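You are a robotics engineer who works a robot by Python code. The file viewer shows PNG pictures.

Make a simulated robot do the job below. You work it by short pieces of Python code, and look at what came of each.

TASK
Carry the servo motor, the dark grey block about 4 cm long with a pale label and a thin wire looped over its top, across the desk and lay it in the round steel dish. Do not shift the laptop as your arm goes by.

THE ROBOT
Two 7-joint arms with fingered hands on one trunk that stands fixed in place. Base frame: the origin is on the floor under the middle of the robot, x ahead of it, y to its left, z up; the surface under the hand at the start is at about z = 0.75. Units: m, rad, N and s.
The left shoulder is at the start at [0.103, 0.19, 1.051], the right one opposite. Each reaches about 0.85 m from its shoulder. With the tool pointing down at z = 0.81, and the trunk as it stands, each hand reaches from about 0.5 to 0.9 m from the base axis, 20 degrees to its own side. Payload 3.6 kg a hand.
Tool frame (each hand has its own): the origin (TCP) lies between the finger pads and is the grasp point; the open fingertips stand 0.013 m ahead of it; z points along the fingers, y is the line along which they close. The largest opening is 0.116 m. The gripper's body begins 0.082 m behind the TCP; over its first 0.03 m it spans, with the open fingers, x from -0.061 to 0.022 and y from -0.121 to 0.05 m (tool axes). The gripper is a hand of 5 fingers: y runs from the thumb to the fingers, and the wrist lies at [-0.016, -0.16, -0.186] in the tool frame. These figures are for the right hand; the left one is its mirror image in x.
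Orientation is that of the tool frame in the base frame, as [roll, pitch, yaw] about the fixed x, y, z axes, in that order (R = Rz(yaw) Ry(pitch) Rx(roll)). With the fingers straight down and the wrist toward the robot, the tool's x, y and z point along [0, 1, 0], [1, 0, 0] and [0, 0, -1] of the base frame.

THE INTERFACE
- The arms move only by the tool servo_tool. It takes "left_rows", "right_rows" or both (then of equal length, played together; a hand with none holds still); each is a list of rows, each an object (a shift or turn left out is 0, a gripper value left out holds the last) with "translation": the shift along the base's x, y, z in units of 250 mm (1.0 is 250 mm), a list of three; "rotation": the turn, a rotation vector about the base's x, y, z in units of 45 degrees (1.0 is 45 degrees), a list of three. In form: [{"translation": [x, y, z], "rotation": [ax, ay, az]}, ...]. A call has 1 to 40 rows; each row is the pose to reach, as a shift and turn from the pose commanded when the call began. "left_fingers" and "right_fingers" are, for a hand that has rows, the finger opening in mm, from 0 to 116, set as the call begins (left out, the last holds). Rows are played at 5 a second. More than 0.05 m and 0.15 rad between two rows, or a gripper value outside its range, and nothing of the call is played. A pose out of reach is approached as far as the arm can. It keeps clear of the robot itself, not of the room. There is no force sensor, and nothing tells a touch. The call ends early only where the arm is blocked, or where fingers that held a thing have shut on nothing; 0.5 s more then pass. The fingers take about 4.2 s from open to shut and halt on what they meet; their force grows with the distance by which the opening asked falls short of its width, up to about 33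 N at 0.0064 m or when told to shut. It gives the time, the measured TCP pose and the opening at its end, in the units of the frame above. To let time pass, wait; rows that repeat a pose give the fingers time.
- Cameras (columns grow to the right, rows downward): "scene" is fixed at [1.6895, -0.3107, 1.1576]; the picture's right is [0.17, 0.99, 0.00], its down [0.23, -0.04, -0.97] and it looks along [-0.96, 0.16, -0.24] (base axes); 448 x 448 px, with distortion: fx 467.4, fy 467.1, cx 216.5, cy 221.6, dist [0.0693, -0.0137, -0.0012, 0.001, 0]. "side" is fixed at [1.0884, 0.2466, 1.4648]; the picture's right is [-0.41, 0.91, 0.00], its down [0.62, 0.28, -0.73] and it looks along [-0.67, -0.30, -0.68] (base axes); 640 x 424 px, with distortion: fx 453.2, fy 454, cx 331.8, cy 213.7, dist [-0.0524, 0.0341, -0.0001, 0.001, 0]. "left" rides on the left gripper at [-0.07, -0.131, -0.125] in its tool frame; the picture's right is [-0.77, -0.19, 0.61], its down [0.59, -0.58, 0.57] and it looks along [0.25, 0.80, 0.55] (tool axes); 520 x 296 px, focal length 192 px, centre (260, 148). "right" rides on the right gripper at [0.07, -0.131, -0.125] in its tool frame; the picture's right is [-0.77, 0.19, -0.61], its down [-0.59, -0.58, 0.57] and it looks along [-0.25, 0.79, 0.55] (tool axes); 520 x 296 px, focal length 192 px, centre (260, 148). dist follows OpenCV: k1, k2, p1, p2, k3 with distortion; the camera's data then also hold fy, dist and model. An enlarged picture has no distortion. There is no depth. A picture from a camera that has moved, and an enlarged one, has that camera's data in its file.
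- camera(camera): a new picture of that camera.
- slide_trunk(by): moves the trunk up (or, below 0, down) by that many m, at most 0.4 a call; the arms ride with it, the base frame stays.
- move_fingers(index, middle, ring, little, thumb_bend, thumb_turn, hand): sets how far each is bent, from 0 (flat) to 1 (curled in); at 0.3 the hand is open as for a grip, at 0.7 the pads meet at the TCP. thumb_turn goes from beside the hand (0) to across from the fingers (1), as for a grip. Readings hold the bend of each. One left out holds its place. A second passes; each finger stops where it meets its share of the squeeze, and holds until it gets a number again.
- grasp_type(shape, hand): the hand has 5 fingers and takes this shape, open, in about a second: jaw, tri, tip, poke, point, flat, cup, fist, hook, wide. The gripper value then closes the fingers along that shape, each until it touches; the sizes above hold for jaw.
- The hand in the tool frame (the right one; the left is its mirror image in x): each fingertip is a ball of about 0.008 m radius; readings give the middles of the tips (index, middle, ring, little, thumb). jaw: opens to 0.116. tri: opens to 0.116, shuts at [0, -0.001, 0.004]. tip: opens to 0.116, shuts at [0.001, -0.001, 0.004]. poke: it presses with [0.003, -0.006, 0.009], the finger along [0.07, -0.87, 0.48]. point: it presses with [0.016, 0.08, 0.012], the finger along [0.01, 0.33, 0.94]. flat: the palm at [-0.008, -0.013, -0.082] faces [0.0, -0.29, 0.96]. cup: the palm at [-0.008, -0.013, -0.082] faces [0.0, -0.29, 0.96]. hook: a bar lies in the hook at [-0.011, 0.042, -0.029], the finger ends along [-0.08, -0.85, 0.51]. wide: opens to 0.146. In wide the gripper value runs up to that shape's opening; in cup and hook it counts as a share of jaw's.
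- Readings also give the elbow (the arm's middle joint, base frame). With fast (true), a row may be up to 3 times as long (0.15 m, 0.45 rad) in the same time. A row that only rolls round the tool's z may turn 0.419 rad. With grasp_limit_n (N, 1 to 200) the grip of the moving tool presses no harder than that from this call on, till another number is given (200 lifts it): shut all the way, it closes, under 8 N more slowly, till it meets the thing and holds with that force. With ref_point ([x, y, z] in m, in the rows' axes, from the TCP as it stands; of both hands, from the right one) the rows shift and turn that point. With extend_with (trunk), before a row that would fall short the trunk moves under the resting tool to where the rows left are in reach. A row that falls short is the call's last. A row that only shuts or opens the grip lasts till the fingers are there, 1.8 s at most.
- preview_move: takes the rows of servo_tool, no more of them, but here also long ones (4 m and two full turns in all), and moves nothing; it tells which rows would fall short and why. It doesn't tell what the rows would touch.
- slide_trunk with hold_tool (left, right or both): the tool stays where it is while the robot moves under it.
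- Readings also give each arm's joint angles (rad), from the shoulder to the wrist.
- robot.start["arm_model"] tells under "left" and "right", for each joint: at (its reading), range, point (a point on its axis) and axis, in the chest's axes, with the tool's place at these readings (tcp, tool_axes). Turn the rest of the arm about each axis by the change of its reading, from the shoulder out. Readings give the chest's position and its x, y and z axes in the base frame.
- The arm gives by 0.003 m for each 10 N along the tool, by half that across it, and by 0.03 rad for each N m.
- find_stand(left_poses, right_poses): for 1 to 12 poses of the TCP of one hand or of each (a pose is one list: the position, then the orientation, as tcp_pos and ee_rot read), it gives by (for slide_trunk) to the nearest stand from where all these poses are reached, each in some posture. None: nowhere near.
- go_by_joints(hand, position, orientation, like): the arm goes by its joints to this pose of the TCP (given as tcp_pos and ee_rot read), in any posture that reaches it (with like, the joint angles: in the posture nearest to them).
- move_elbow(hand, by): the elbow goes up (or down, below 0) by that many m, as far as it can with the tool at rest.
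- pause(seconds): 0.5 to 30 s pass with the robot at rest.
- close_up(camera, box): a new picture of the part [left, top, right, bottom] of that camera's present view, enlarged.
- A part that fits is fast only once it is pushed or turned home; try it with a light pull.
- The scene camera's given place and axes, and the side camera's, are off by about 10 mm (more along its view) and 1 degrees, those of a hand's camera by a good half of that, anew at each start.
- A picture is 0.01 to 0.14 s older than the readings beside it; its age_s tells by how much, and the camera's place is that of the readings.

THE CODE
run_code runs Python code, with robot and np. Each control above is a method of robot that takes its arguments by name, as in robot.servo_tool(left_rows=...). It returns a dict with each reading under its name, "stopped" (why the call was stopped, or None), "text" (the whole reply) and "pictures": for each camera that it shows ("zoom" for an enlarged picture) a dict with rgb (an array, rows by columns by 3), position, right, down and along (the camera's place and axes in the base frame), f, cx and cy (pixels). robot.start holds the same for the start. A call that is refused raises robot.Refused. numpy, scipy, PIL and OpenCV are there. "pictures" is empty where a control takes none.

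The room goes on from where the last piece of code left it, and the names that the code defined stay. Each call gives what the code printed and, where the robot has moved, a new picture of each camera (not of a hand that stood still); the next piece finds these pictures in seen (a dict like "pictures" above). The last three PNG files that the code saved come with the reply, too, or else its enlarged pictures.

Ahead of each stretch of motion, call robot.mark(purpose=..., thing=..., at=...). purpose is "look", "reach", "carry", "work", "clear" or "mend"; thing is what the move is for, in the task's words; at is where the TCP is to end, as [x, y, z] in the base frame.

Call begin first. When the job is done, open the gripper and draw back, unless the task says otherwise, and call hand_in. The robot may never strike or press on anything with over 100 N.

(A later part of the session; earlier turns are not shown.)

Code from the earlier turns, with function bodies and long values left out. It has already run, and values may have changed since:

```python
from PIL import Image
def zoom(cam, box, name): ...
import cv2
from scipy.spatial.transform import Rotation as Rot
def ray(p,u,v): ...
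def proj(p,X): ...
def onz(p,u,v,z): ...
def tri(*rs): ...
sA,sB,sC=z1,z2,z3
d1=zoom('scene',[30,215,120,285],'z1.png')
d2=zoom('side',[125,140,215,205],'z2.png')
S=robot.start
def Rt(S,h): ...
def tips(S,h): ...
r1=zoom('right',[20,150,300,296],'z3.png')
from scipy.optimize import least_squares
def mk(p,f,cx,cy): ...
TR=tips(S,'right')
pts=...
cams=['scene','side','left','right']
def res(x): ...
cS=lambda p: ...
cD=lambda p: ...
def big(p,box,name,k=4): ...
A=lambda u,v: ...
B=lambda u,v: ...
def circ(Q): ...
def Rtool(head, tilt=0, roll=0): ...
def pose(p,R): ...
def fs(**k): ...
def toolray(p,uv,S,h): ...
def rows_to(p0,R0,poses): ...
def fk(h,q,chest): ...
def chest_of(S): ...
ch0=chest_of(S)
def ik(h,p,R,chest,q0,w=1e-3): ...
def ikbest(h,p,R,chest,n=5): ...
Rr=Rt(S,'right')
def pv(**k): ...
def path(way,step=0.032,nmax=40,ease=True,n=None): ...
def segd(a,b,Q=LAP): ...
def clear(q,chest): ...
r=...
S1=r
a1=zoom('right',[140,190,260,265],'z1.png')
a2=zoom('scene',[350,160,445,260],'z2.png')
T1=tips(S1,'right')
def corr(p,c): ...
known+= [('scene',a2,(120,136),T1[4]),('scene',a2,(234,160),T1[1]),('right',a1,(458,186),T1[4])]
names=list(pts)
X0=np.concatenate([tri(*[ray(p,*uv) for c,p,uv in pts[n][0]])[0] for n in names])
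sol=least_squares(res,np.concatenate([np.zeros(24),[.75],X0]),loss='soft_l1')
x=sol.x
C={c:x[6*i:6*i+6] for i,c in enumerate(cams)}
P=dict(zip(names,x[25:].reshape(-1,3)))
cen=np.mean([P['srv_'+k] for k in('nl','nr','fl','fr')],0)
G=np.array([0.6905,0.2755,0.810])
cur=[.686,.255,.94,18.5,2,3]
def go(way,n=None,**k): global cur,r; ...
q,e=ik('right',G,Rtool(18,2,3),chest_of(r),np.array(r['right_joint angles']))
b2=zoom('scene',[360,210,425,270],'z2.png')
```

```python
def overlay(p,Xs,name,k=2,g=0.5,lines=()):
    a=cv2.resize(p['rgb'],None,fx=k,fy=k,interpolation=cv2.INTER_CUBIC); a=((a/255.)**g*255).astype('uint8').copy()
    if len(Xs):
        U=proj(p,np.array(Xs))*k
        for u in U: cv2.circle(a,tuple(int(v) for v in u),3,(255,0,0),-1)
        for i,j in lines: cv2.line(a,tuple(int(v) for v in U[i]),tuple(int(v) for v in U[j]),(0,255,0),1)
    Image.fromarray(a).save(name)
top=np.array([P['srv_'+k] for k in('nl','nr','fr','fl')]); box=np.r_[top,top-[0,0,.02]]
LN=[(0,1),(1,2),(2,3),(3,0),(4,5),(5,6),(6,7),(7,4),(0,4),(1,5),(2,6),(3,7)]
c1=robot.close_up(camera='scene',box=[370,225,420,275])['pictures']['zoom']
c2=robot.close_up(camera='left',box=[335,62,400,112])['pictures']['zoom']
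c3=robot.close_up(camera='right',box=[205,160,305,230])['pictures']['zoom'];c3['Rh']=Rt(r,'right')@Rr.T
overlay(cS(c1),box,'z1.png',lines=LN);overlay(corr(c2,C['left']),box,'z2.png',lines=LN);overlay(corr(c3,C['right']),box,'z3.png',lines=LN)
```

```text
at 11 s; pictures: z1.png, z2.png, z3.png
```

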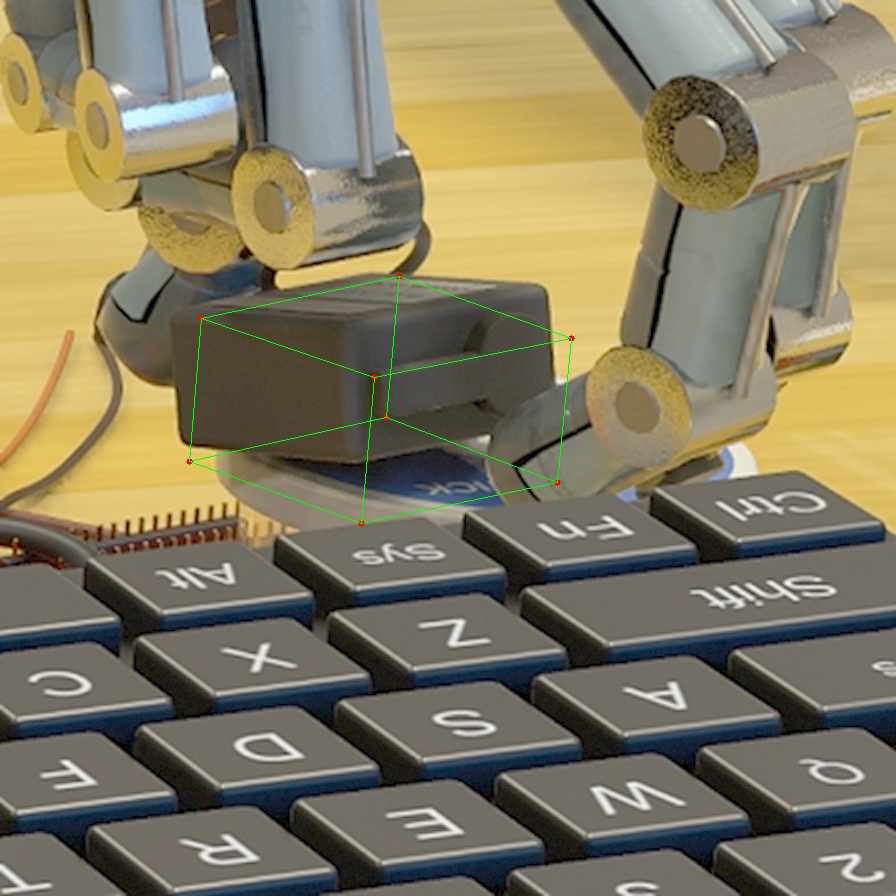

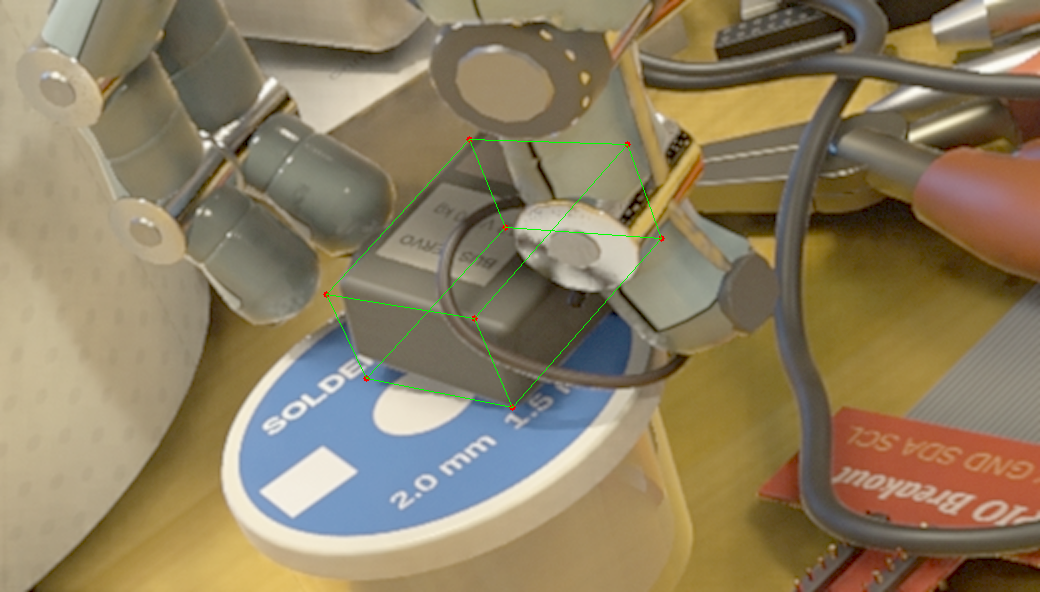

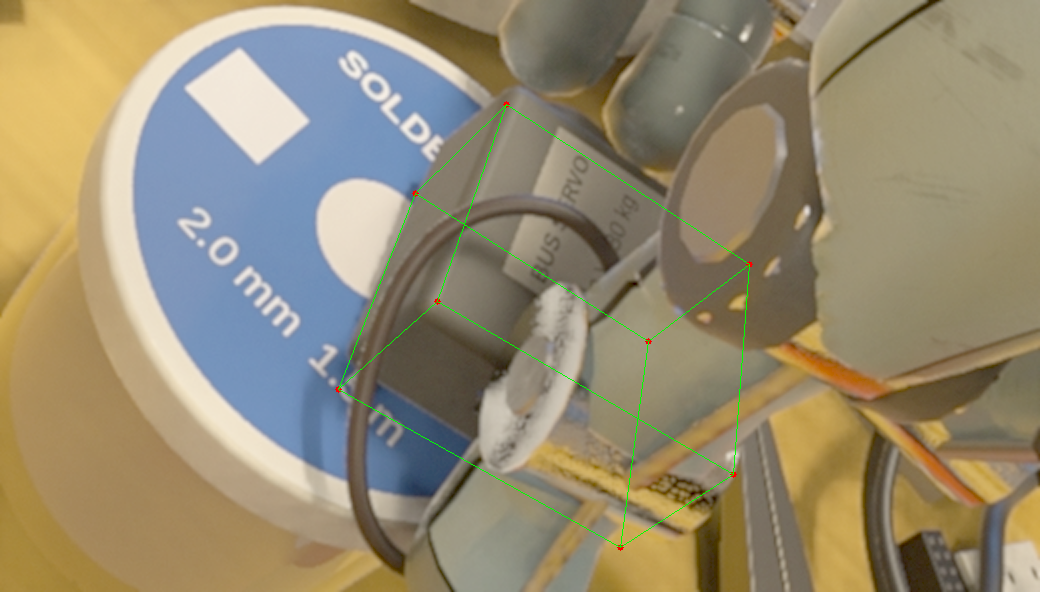

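```python
cL=lambda p:corr(p,C['left']); cR=lambda p:corr(p,C['right'])
H=lambda u,v:(u/2,v/2)
print('IP left end',tri(ray(cL(c2),*H(575,246)),ray(cR(c3),*H(530,374))))
print('MCP left end',tri(ray(cL(c2),*H(505,84)),ray(cR(c3),*H(731,182))))
hb_=np.array([[1,-1,1],[1,1,1],[-1,1,1],[-1,-1,1],[1,-1,-1],[1,1,-1],[-1,1,-1],[-1,-1,-1]])*[.015,.0187,.0097]
def fitbox(obs,x0):
    def f(x):
        X=x[:3]+hb_@Rot.from_euler('xyz',x[3:],degrees=True).as_matrix().T
        return np.concatenate([(proj(p,X[i])[0]-uv)/p['f']*np.linalg.norm(X[i]-p['position'])*1000*w for p,i,uv,w in obs])
    s=least_squares(f,x0); return s.x,s.fun
print(fitbox([(cS(c1),0,H(350,318),2),(cS(c1),1,H(546,285),2),(cS(c1),3,H(173,313),2),(cS(c1),4,H(358,460),2),(cS(c1),7,H(184,442),2),(cL(c2),1,H(343,284),1),(cL(c2),2,H(497,326),1),(cL(c2),6,H(514,404),1),(cL(c2),5,H(358,355),1),(cR(c3),1,H(514,90),1),(cR(c3),2,H(443,308),1),(cR(c3),6,H(352,368),1)],[.689,.275,.805,0,-10,18]))
```

```text
IP left end (array([0.6561, 0.2784, 0.8265]), [0.0021, 0.0021])
MCP left end (array([0.6427, 0.2841, 0.8673]), [0.0015, 0.0015])
(array([  0.6864,   0.2742,   0.8079,  -1.3471, -11.9756,  17.8532]), array([-0.3994, -0.2653,  1.9099, -0.5479,  0.1552, -2.3407, -0.1013,
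        1.2447, -0.4018,  1.8905, -2.0374, -1.6385, -0.0149, -0.5626,
       -0.1121, -0.216 , -0.8276, -0.4369,  0.6811,  0.9733, -1.6693,
        2.6894, -0.7893,  2.3674]))
at 11 s; pictures: none, as the robot has not moved
```

```python
r=robot.servo_tool(right_rows=[{}],right_fingers=0,grasp_limit_n=14)
print({k:r[k] for k in r if k.startswith('right') or k in('stopped','clock')}); print(tips(r,'right'))
def look3(bs=[370,225,420,275],bl=[335,62,400,112],br=[205,160,305,230],X=None):
    global c1,c2,c3
    c1=robot.close_up(camera='scene',box=bs)['pictures']['zoom']
    c2=robot.close_up(camera='left',box=bl)['pictures']['zoom']
    c3=robot.close_up(camera='right',box=br)['pictures']['zoom'];c3['Rh']=Rt(r,'right')@Rr.T
    X=box if X is None else X
    overlay(cS(c1),X,'z1.png',lines=LN);overlay(cL(c2),X,'z2.png',lines=LN);overlay(cR(c3),X,'z3.png',lines=LN)
look3()
```

```text
{'stopped': None, 'clock': 12.5, 'right_tcp_pos': [0.6889, 0.2762, 0.8119], 'right_ee_rot': [3.108, -0.052, 1.89], 'right_gripper_width': 0.0292, 'right_shape': 'tri', 'right_bend': [0.58, 0.58, 0.98, 1.0, 0.59, 1.0], 'right_fingertips': [[0.0085, 0.0247, 0.005], [-0.009, 0.0264, 0.0053], [-0.0252, -0.0282, -0.0572], [-0.0372, -0.029, -0.0664], [-0.0001, -0.0227, 0.0039]], 'right_joint angles': [1.747, -0.035, -1.281, 0.731, 0.728, -0.908, 1.103], 'right_elbow': [0.3837, -0.0464, 1.0198], "right joints allow a turn about the tool's z of": [0.175, -0.349]}
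[[0.7098 0.2923 0.8082]
 [0.7169 0.2762 0.807 ]
 [0.6691 0.2401 0.8667]
 [0.672  0.2279 0.8753]
 [0.6674 0.2693 0.8072]]
at 12 s; pictures: scene, right, side, z1.png, z2.png, z3.png
```

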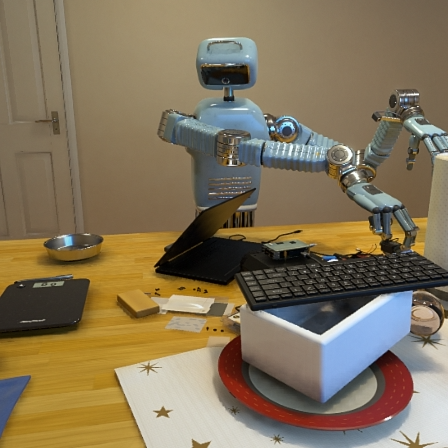

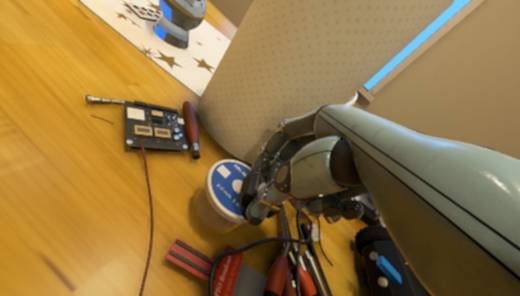

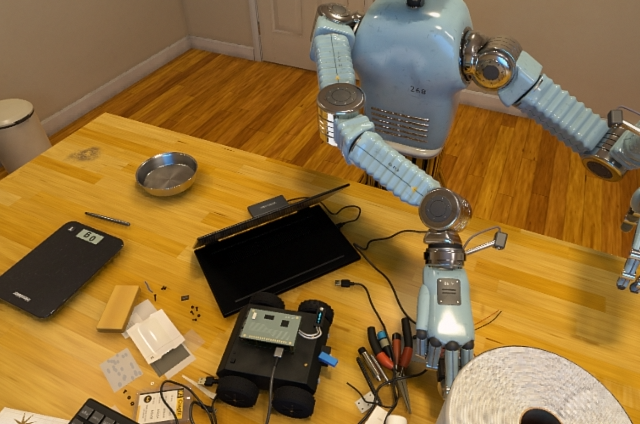

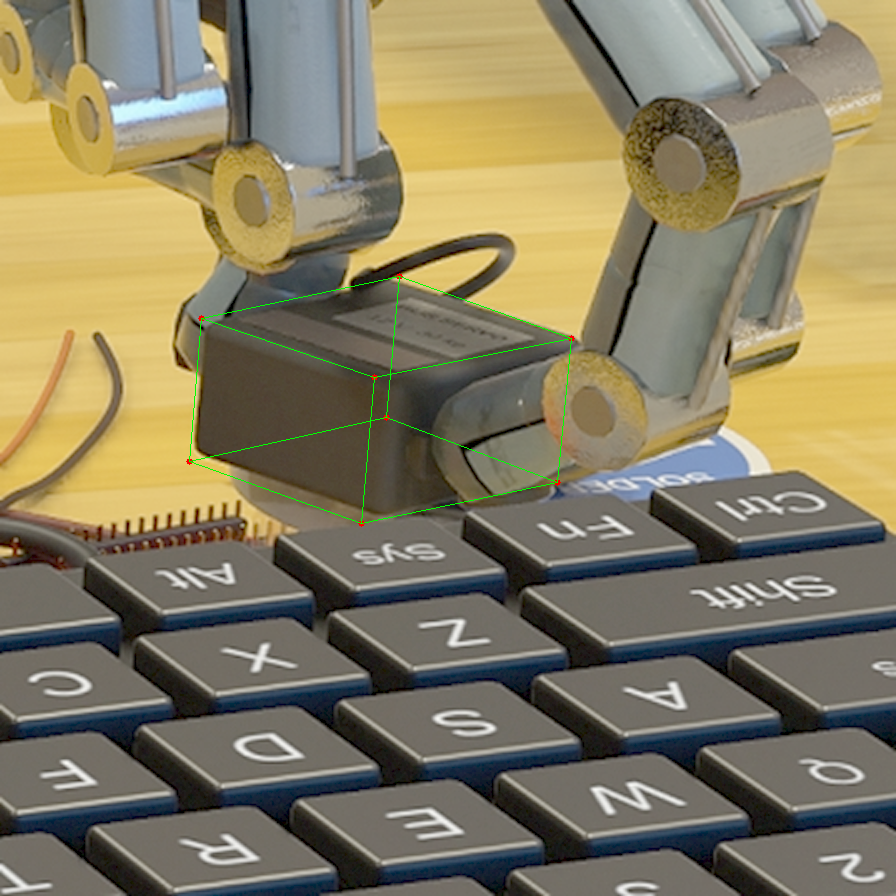

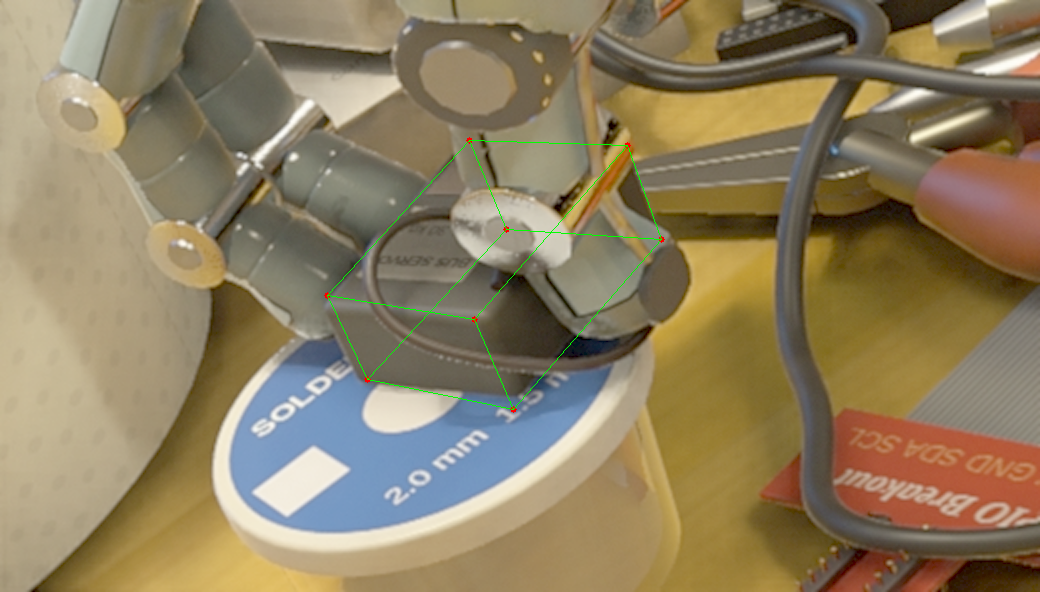

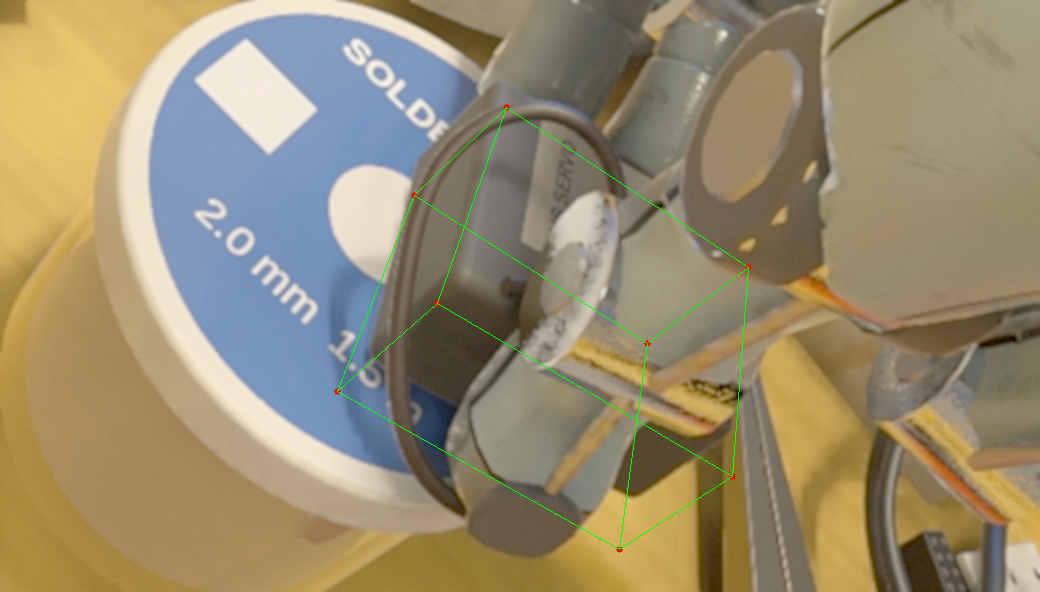

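```python
D=np.array([0.441,-0.487,0.776])
robot.mark(purpose='carry',thing='servo motor',at=[float(a) for a in D])
go([[.689,.273,.85,18,2,3],[.686,.263,.885,18,2,3]],n=6)
dz=np.array(r['right_tcp_pos'])-[0.6889, 0.2762, 0.8119]
look3(bs=[365,190,420,245],bl=[305,20,400,112],X=box+dz)
```

```text
{'stopped': None, 'clock': 14.3, 'right_tcp_pos': [0.6868, 0.2618, 0.8861], 'right_ee_rot': [3.108, -0.052, 1.89], 'right_gripper_width': 0.0307, 'right_shape': 'tri', 'right_bend': [0.58, 0.58, 1.0, 1.0, 0.6, 1.0], 'right_fingertips': [[0.0085, 0.0247, 0.005], [-0.0097, 0.0251, 0.0049], [-0.0261, -0.0249, -0.0653], [-0.0376, -0.0273, -0.0718], [0.0005, -0.0229, 0.0036]], 'right_joint angles': [1.826, 0.087, -1.194, 0.913, 0.784, -1.058, 1.07], 'right_elbow': [0.4001, -0.0714, 1.0573], "right joints allow a turn about the tool's z of": [0.349, -0.524], 'chest position': [0.067, -0.0001, 1.0512]}
clear (np.float64(0.143), np.float64(0.26))
at 14 s; pictures: scene, right, side, z1.png, z2.png, z3.png
```

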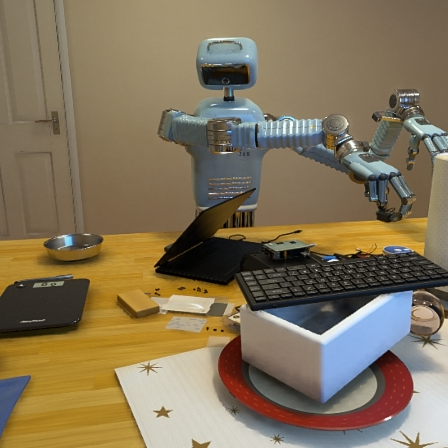

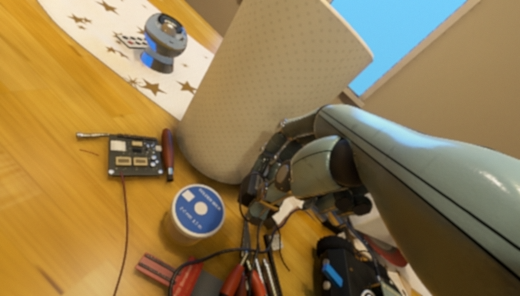

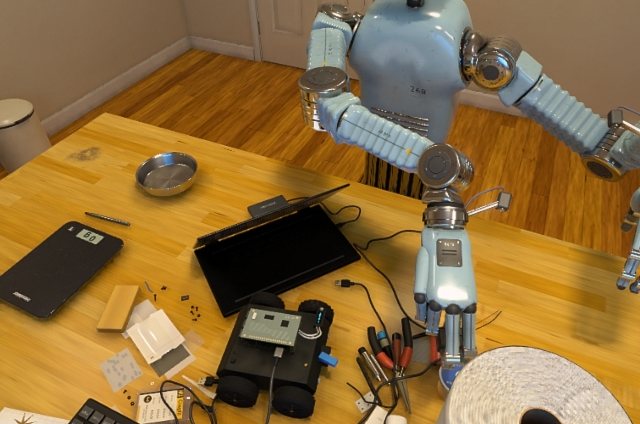

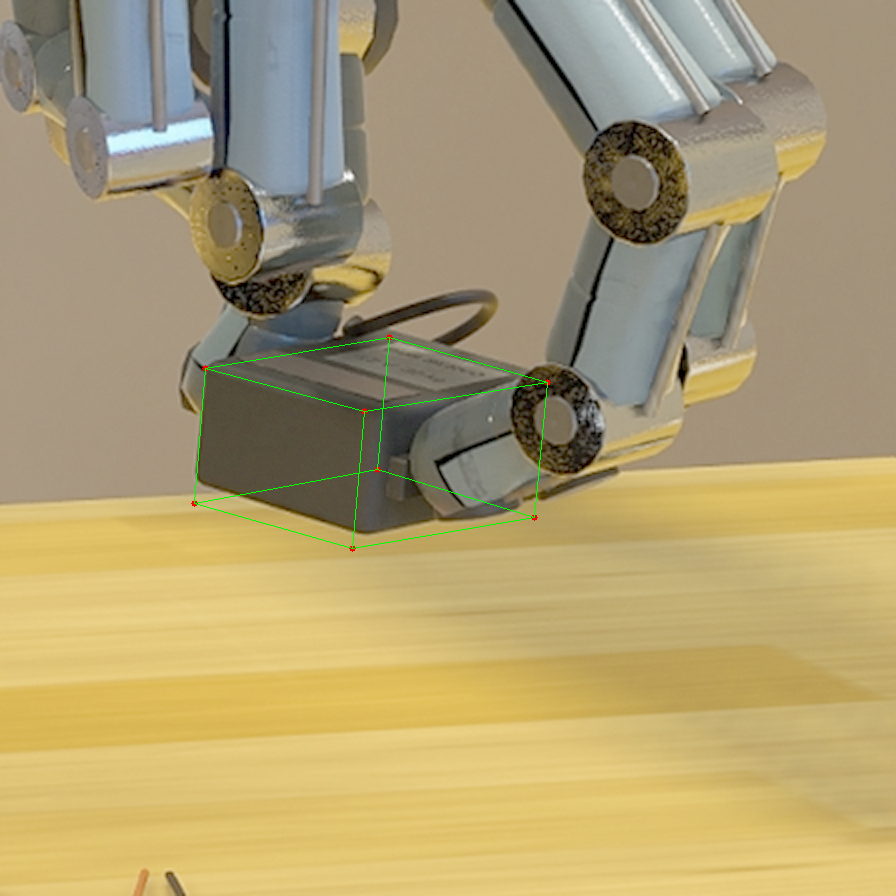

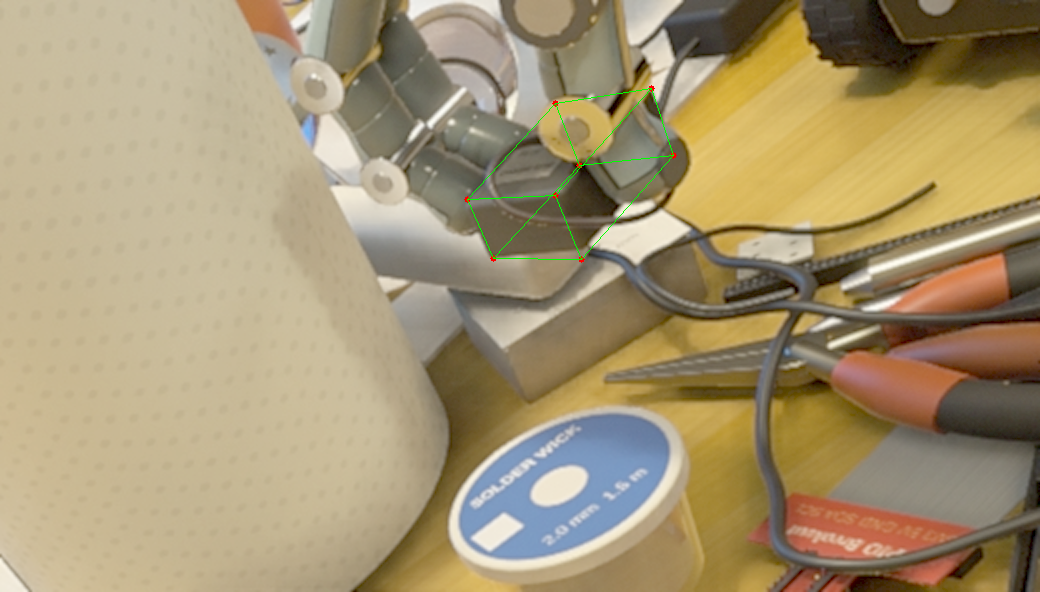

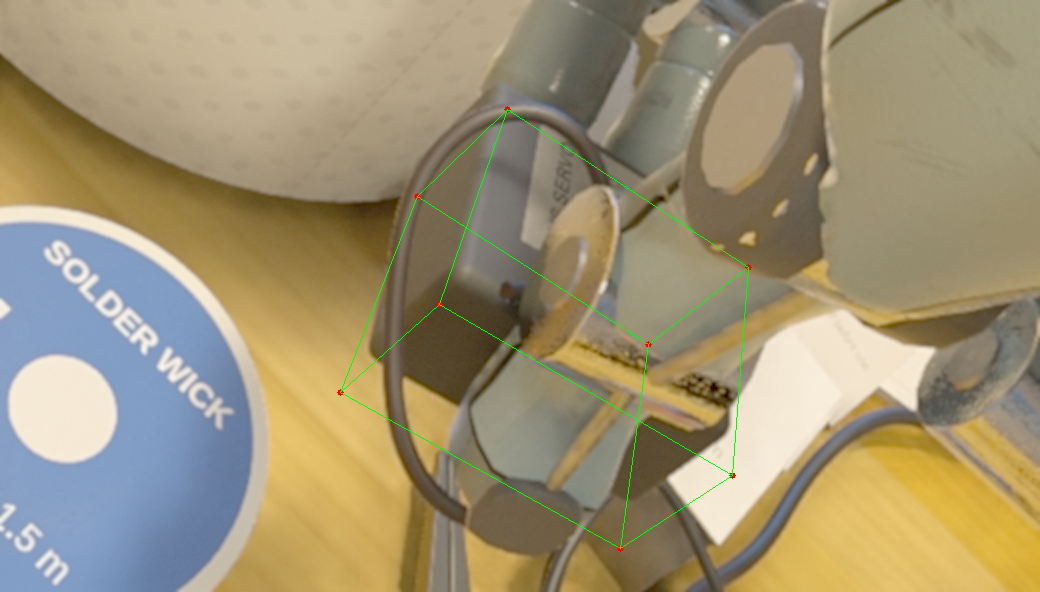

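```python
way=[[.678,.225,.965,17,2,3],[.65,.12,1.01,14,2,3],[.59,-.06,1.02,8,2,3],[.52,-.27,1.0,0,2,3],[.46,-.44,.925,-8,2,3],[.443,-.483,.86,-10,2,3],[D[0],D[1],.82,-10,2,3]]
PP=path([cur]+way+[[*D,-10,2,3]],n=36)
tx=pv(right_rows=rows_to(np.array(cur[:3]),Rtool(*cur[3:]),PP));print(tx)
if tx.startswith('every row'):
    go(way,n=34)
    e1=zoom('scene',[25,180,125,275],'z1.png')
    e2=zoom('side',[115,115,225,205],'z2.png')
    e3=zoom('right',[160,150,360,290],'z3.png')
```

```text
every row is in reach
right fingertips at the last pose, as now bent (base frame): [[0.467, -0.482, 0.773], [0.464, -0.501, 0.772], [0.409, -0.511, 0.84], [0.405, -0.523, 0.846], [0.418, -0.483, 0.772]]
{'stopped': 'stopped in row 27 (right hand): the held thing left the tool; the commanded pose is now the measured one', 'clock': 20.2, 'right_tcp_pos': [0.4645, -0.4232, 0.9374], 'right_ee_rot': [3.106, -0.054, 1.447], 'right_gripper_width': 0.0043, 'right_shape': 'tri', 'right_bend': [0.69, 0.68, 0.95, 0.96, 0.69, 1.0], 'right_fingertips': [[0.0092, 0.01, 0.005], [-0.0105, 0.0103, 0.0035], [-0.0259, -0.0262, -0.052], [-0.0367, -0.0297, -0.0605], [-0.0005, -0.0125, 0.0037]], 'right_joint angles': [1.223, 2.377, -1.258, 2.25, 1.456, -0.387, 0.707], 'right_elbow': [0.0227, -0.4481, 1.211], "right joints allow a turn about the tool's z of": [0.0, 0.0], 'chest position': [0.0669, -0.0006, 1.0511]}
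clear (np.float64(0.4), np.float64(0.272))
z1.png {'position': array([ 1.6895, -0.3107,  1.1576]), 'right': array([0.1669, 0.986 , 0.    ]), 'down': array([ 0.235 , -0.0398, -0.9712]), 'along': array([-0.9576,  0.1621, -0.2384]), 'f': 2127.6, 'cx': 863.2, 'cy': 196.9, 'age_s': 0.1} (448, 448, 3)
z2.png {'position': array([1.0884, 0.2466, 1.4648]), 'right': array([-0.4144,  0.9101,  0.    ]), 'down': array([ 0.6172,  0.281 , -0.7349]), 'along': array([-0.6689, -0.3045, -0.6782]), 'f': 2099.6, 'cx': 1077.4, 'cy': 462.5, 'age_s': 0.092} (422, 640, 3)
z3.png {'position': array([ 0.337 , -0.3435,  1.0619]), 'right': array([ 0.0673, -0.8159,  0.5743]), 'down': array([-0.6215, -0.4846, -0.6156]), 'along': array([ 0.7805, -0.3155, -0.5397]), 'f': 406.0, 'cx': 260.0, 'cy': -4.2, 'age_s': 0.115} (296, 520, 3)
at 20 s; pictures: scene, right, side, z1.png, z2.png, z3.png
```

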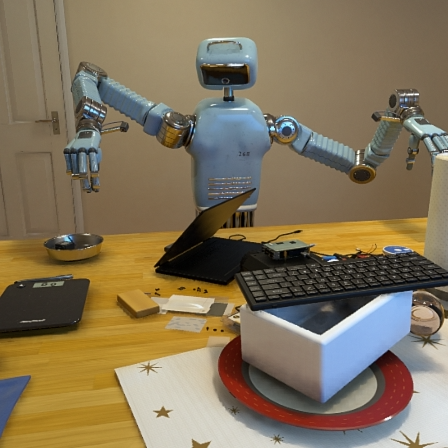

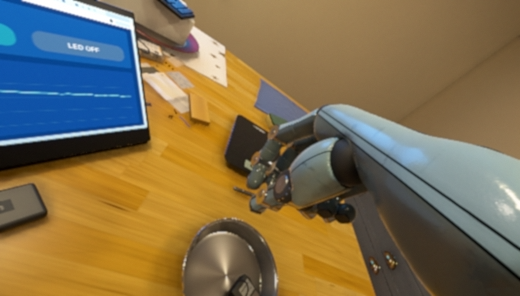

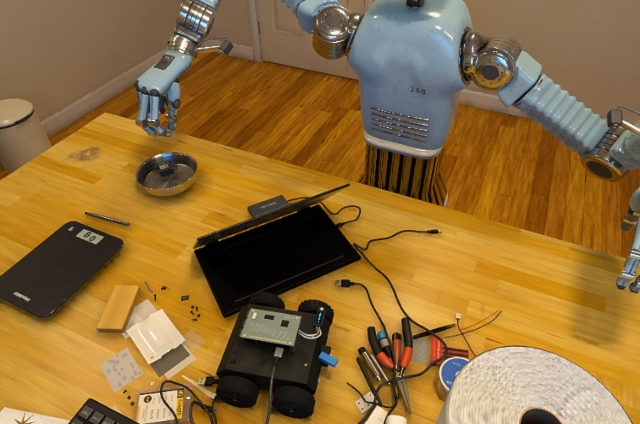

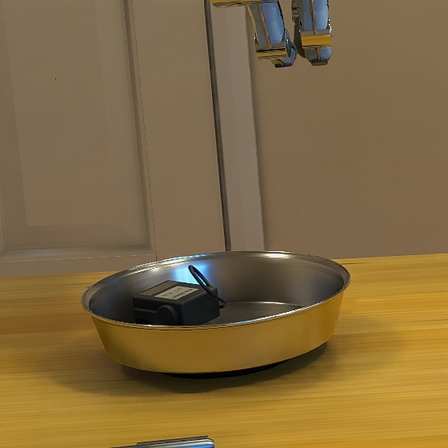

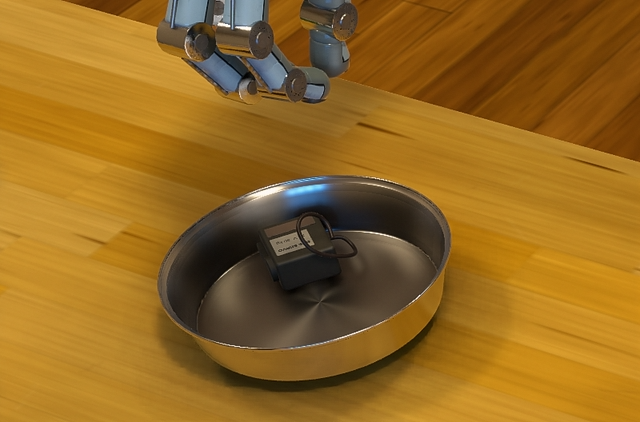

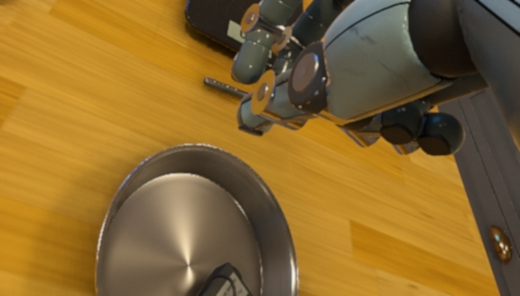

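```python
print(r['text'])
S2=r
f1=robot.close_up(camera='scene',box=[38,215,108,275])['pictures']['zoom']
f2=robot.close_up(camera='side',box=[130,147,204,200])['pictures']['zoom']
f3=robot.close_up(camera='side',box=[110,130,390,330])['pictures']['zoom']
overlay(cS(f1),[],'z1.png',g=.6);overlay(cD(f2),[P['dishc']],'z2.png',g=.6)
Image.fromarray(np.vstack([sC['rgb'],f3['rgb']])).save('z3.png')
```

```text
clock: 20.2
left_tcp_pos: [0.4698, 0.4816, 0.9515]
left_ee_rot: [3.14, -0.003, 1.571]
left_gripper_width: 0.1159
left_shape: jaw
left_bend: [0.3, 0.3, 0.3, 0.3, 0.3, 0.98]
left_fingertips: [[-0.0097, 0.0658, 0.0059], [0.0092, 0.0655, 0.0052], [0.0285, 0.0661, 0.001], [0.0442, 0.0658, -0.0207], [-0.0001, -0.0672, 0.0047]]
left_joint angles: [0.225, 1.073, 0.869, 1.948, 1.201, -1.653, 0.017]
left_elbow: [0.1264, 0.4738, 0.913]
right_tcp_pos: [0.4645, -0.4232, 0.9374]
right_ee_rot: [3.106, -0.054, 1.447]
right_gripper_width: 0.0043
right_shape: tri
right_bend: [0.69, 0.68, 0.95, 0.96, 0.69, 1.0]
right_fingertips: [[0.0092, 0.01, 0.005], [-0.0105, 0.0103, 0.0035], [-0.0259, -0.0262, -0.052], [-0.0367, -0.0297, -0.0605], [-0.0005, -0.0125, 0.0037]]
right_joint angles: [1.223, 2.377, -1.258, 2.25, 1.456, -0.387, 0.707]
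right_elbow: [0.0227, -0.4481, 1.211]
right joints allow a turn about the tool's z of: [0.0, 0.0]
trunk travel left (down, up): [-0.243, 0.519]
chest position: [0.0669, -0.0006, 1.0511]
chest axes: [[0.9754, 0.0, -0.2205], [0.0, 1.0, -0.0001], [0.2205, 0.0001, 0.9754]]
stopped in row 27 (right hand): the held thing left the tool; the commanded pose is now the measured one
at 20 s; pictures: z1.png, z2.png, z3.png
```

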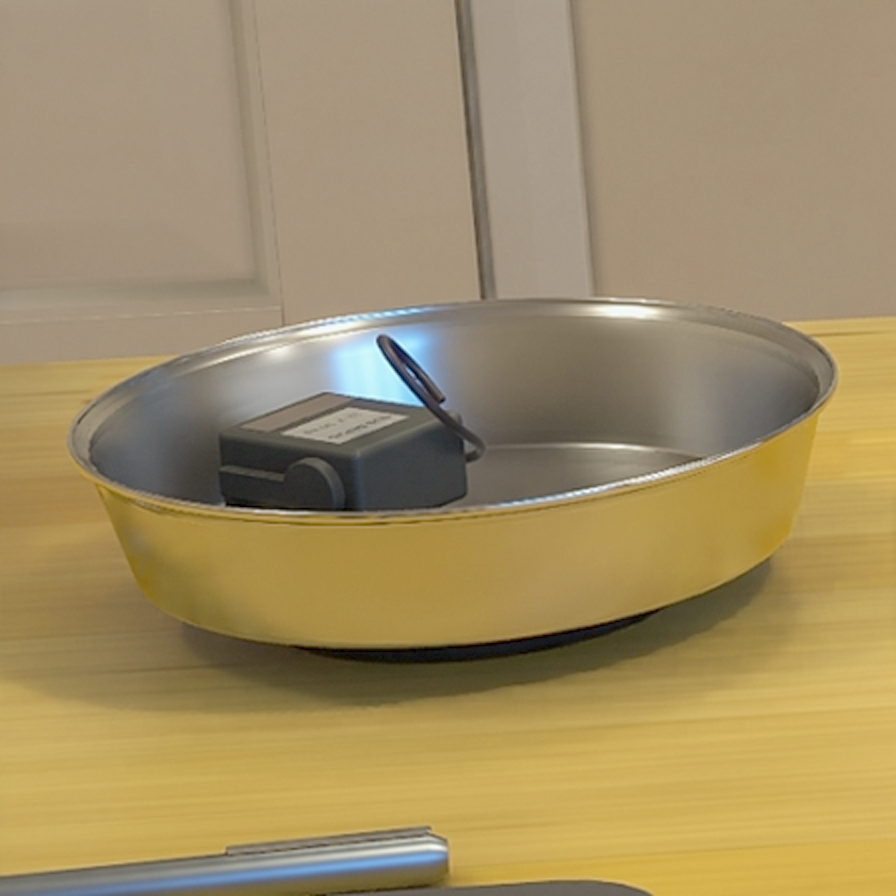

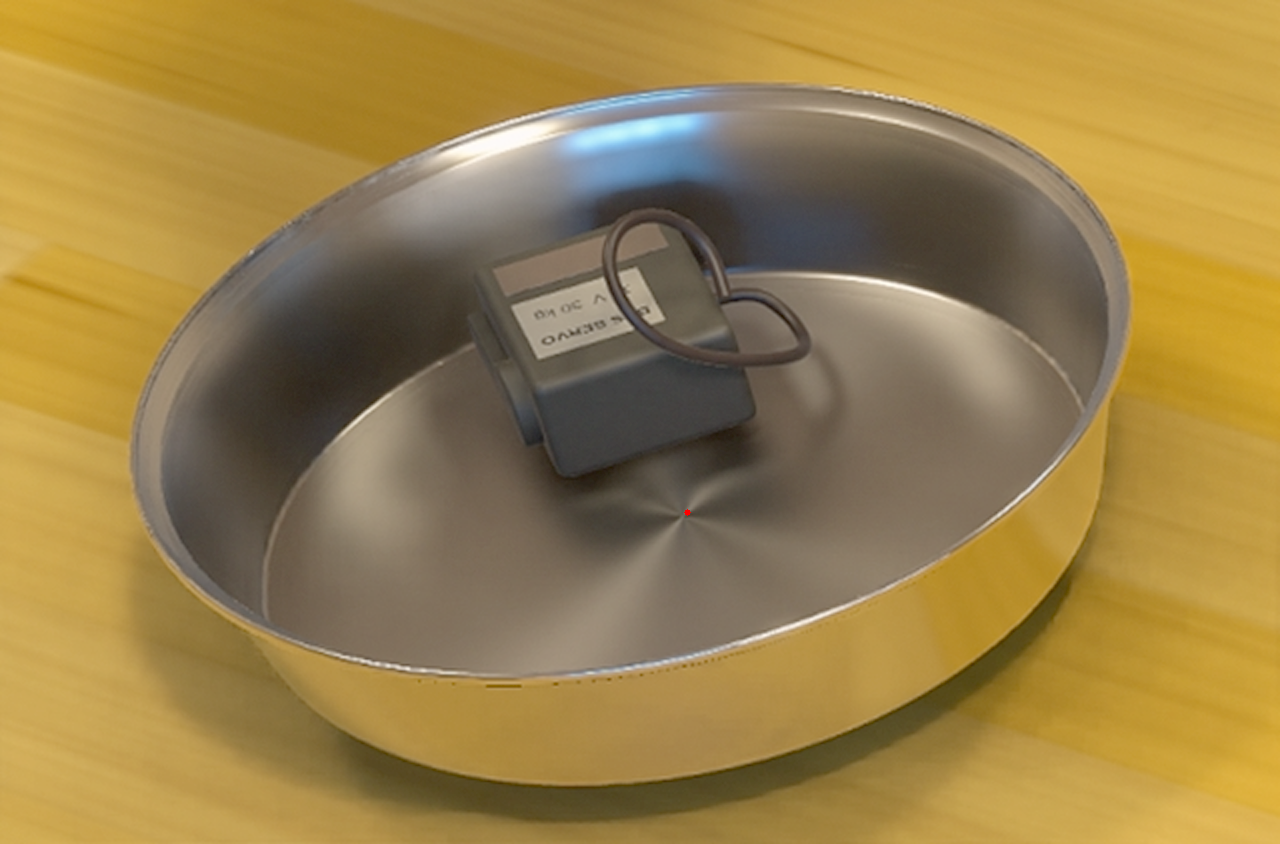

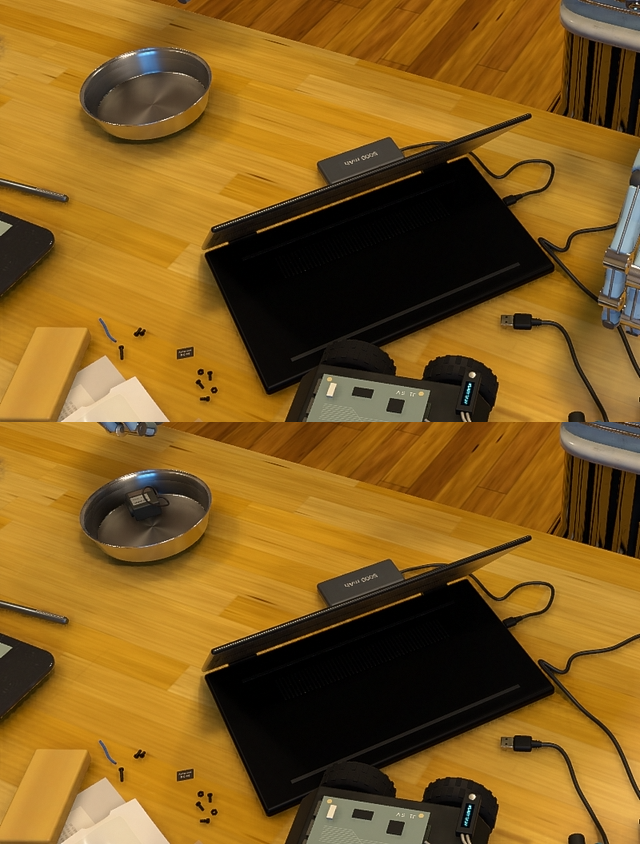

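```python
xs,fu=fitbox([(cS(f1),0,H(221,433),1),(cS(f1),1,H(358,457),1),(cS(f1),2,H(460,415),1),(cS(f1),3,H(328,391),1),
 (cD(f2),0,H(477,268),1),(cD(f2),1,H(540,392),1),(cD(f2),2,H(730,332),1),(cD(f2),3,H(668,213),1),(cD(f2),5,H(562,477),1),(cD(f2),6,H(754,416),1)],[.42,-.51,.768,0,0,-42])
print(xs,fu)
bx=xs[:3]+hb_@Rot.from_euler('xyz',xs[3:],degrees=True).as_matrix().T
print(bx,np.linalg.norm(bx[:,:2]-P['dishc'][:2],axis=1))
print('wire top',tri(ray(cS(f1),*H(383,340)),ray(cD(f2),*H(612,245))))
print('wire back',tri(ray(cS(f1),*H(480,450)),ray(cD(f2),*H(803,345))))
print('wire end',tri(ray(cS(f1),*H(440,400)),ray(cD(f2),*H(724,298))))
for z in (0.785,0.787,.789,.791):
  print('dish',z,circ([onz(cD(d2),*uv,z) for uv in [(94,235),(130,158),(230,101),(345,80),(450,103),(500,170),(470,235),(380,295),(250,322),(150,305)]]),
   circ([onz(cS(d1),*uv,z) for uv in [(66,197),(130,157),(250,139),(330,147),(365,170),(320,203),(180,227),(100,219)]]))
```

```text
[  0.424   -0.5098   0.7713   0.5961   0.4662 -36.6069] [-0.6205 -0.4413 -0.5612 -0.8841  0.171  -0.6189 -0.662   0.0501  0.3998
 -0.4763 -0.5166 -0.4904 -0.3469 -0.1434 -0.1907 -0.5792  1.2919  1.6366
  0.6994  2.1193]
[[ 0.4249 -0.5339  0.7807]
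 [ 0.4472 -0.5039  0.7811]
 [ 0.4231 -0.486   0.7813]
 [ 0.4008 -0.516   0.7809]
 [ 0.4249 -0.5336  0.7613]
 [ 0.4472 -0.5036  0.7617]
 [ 0.4231 -0.4857  0.7619]
 [ 0.4008 -0.5158  0.7615]] [0.0509 0.0188 0.0186 0.0508 0.0506 0.0186 0.0186 0.0507]
wire top (array([ 0.4289, -0.4989,  0.7988]), [0.0006, 0.0006])
wire back (array([ 0.4098, -0.4848,  0.7692]), [0.0004, 0.0004])
wire end (array([ 0.4175, -0.4907,  0.7825]), [0.0, 0.0])
dish 0.785 (array([ 0.4401, -0.4893]), np.float64(0.07534233849051258)) (array([ 0.4274, -0.4855]), np.float64(0.07692390423240071))
dish 0.787 (array([ 0.442 , -0.4872]), np.float64(0.07512327981703174)) (array([ 0.4342, -0.4846]), np.float64(0.07650193598846237))
dish 0.789 (array([ 0.4439, -0.485 ]), np.float64(0.0749042211435467)) (array([ 0.4411, -0.4836]), np.float64(0.0760799677445207))
dish 0.791 (array([ 0.4458, -0.4829]), np.float64(0.07468516247006353)) (array([ 0.4479, -0.4827]), np.float64(0.07565799950057543))
at 20 s; pictures: none, as the robot has not moved
```

```python
Rm=Rt(S2,'right'); R00=Rtool(0)
zyx=Rot.from_matrix(Rm@R00.T).as_euler('ZYX',degrees=True)
cur=[*S2['right_tcp_pos'],zyx[0],-zyx[1],zyx[2]];print(cur)
hd=np.radians(-36.6);fw=np.array([np.cos(hd),np.sin(hd),0]);lf=np.array([-np.sin(hd),np.cos(hd),0])
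G2=xs[:3]-0.004*fw+0.004*lf;G2[2]=0.777;print(G2)
way=[[.435,-.487,.885,-27,3,1],[G2[0],G2[1],.83,-34,3,0]]
PP=path([cur]+way+[[*G2,-34,3,0]],n=16)
print(pv(right_rows=rows_to(np.array(cur[:3]),Rtool(*cur[3:]),PP)))
q=np.array(S2['right_joint angles'])
def ikstep(q,p,R,chest):
    for it in range(30):
        a,b,_=fk('right',q,chest); e=np.r_[p-a,Rot.from_matrix(R@b.T).as_rotvec()]
        J=[]
        for i in range(7):
            dq=q.copy();dq[i]+=1e-5;a2,b2,_=fk('right',dq,chest);J.append(np.r_[a2-a,Rot.from_matrix(b2@b.T).as_rotvec()]/1e-5)
        J=np.array(J).T; q=q+np.linalg.pinv(J)@e
        if np.linalg.norm(e)<1e-5:break
    return q,np.linalg.svd(J)[1][-1]
for p,R in PP:
    q,sv=ikstep(q,p,R,ch0);print(p,q.round(2),round(sv,3),fk('right',q,ch0)[2][3].round(2))
```

```text
[0.4645, -0.4232, 0.9374, np.float64(-7.203122577585872), np.float64(2.0363349893814506), np.float64(3.0959290946390166)]
[ 0.4231 -0.5042  0.777 ]
every row is in reach
right fingertips at the last pose, as now bent (base frame): [[0.434, -0.499, 0.772], [0.423, -0.517, 0.773], [0.384, -0.509, 0.827], [0.375, -0.516, 0.835], [0.413, -0.498, 0.772]]
[ 0.4619 -0.4294  0.9348] [ 1.22  2.38 -1.27  2.26  1.37 -0.39  0.8 ] 0.064 [ 0.02 -0.45  1.21]
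[ 0.4584 -0.4376  0.9308] [ 1.22  2.39 -1.29  2.27  1.27 -0.4   0.91] 0.067 [ 0.02 -0.45  1.21]
[ 0.4542 -0.4472  0.9252] [ 1.24  2.39 -1.33  2.28  1.16 -0.42  1.03] 0.072 [ 0.02 -0.45  1.21]
[ 0.4497 -0.4575  0.9181] [ 1.27  2.39 -1.37  2.29  1.04 -0.46  1.14] 0.078 [ 0.02 -0.45  1.21]
[ 0.445  -0.4678  0.9094] [ 1.3   2.38 -1.43  2.31  0.93 -0.5   1.25] 0.085 [ 0.01 -0.45  1.2 ]
[ 0.4404 -0.4773  0.8993] [ 1.33  2.37 -1.49  2.32  0.83 -0.54  1.35] 0.091 [ 0.01 -0.45  1.2 ]
[ 0.436  -0.4853  0.888 ] [ 1.35  2.36 -1.54  2.32  0.74 -0.59  1.44] 0.095 [ 0.02 -0.46  1.19]
[ 0.4318 -0.492   0.8753] [ 1.38  2.34 -1.6   2.33  0.65 -0.63  1.53] 0.1 [ 0.02 -0.46  1.19]
[ 0.4275 -0.4982  0.8603] [ 1.39  2.32 -1.66  2.33  0.56 -0.68  1.62] 0.103 [ 0.03 -0.46  1.18]
[ 0.4243 -0.5026  0.8446] [ 1.41  2.29 -1.72  2.33  0.47 -0.71  1.7 ] 0.106 [ 0.03 -0.47  1.18]
[ 0.4231 -0.5042  0.8297] [ 1.41  2.25 -1.78  2.33  0.39 -0.73  1.78] 0.107 [ 0.04 -0.47  1.17]
[ 0.4231 -0.5042  0.816 ] [ 1.42  2.22 -1.83  2.32  0.32 -0.74  1.84] 0.108 [ 0.05 -0.48  1.17]
[ 0.4231 -0.5042  0.8034] [ 1.42  2.19 -1.88  2.3   0.25 -0.74  1.9 ] 0.108 [ 0.06 -0.48  1.16]
[ 0.4231 -0.5042  0.7925] [ 1.42  2.17 -1.91  2.29  0.2  -0.75  1.95] 0.109 [ 0.06 -0.48  1.16]
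[ 0.4231 -0.5042  0.7835] [ 1.42  2.14 -1.94  2.28  0.15 -0.76  1.99] 0.11 [ 0.07 -0.48  1.16]
[ 0.4231 -0.5042  0.777 ] [ 1.42  2.12 -1.96  2.27  0.12 -0.76  2.03] 0.11 [ 0.08 -0.48  1.16]
at 20 s; pictures: scene, side
```

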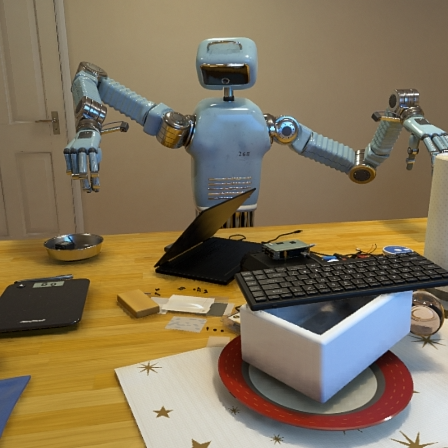

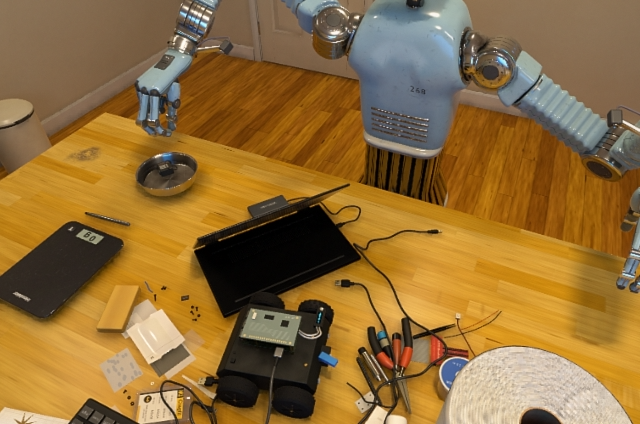

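```python
robot.mark(purpose='mend',thing='servo motor',at=[float(a) for a in G2])
go([[.435,-.487,.88,-27,3,1],[G2[0],G2[1],.812,-34,3,0]],n=12,right_fingers=54)
def look2():
    global g1,g2,g3
    g1=robot.close_up(camera='scene',box=[35,195,110,270])['pictures']['zoom']
    g2=robot.close_up(camera='side',box=[118,132,214,200])['pictures']['zoom']
    g3=robot.close_up(camera='right',box=[150,135,340,255])['pictures']['zoom'];g3['Rh']=Rt(r,'right')@Rr.T
    T=tips(r,'right')[[0,1,4]];print(T)
    overlay(cS(g1),np.r_[T,bx[:4]],'z1.png',g=.6);overlay(cD(g2),np.r_[T,bx[:4]],'z2.png',g=.6);overlay(cR(g3),np.r_[T,bx[:4],[P['dishc']]],'z3.png',g=.6)
look2()
```

```text
{'stopped': None, 'clock': 23.3, 'right_tcp_pos': [0.4229, -0.5046, 0.8107], 'right_ee_rot': [3.087, 0.002, 0.979], 'right_gripper_width': 0.0545, 'right_shape': 'tri', 'right_bend': [0.51, 0.52, 0.95, 0.96, 0.51, 1.0], 'right_fingertips': [[0.0095, 0.035, 0.0054], [-0.0106, 0.0333, 0.0051], [-0.0259, -0.0262, -0.052], [-0.0367, -0.0297, -0.0605], [0.0003, -0.0368, 0.005]], 'right_joint angles': [1.407, 2.218, -1.845, 2.314, 0.281, -0.733, 1.869], 'right_elbow': [0.0537, -0.4744, 1.1687], "right joints allow a turn about the tool's z of": [2.967, -2.618], 'chest position': [0.0668, -0.0006, 1.0511]}
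clear (np.float64(0.394), np.float64(0.302))
[[ 0.4574 -0.5164  0.8072]
 [ 0.4448 -0.5321  0.8074]
 [ 0.3928 -0.484   0.8037]]
at 23 s; pictures: scene, right, side, z1.png, z2.png, z3.png
```

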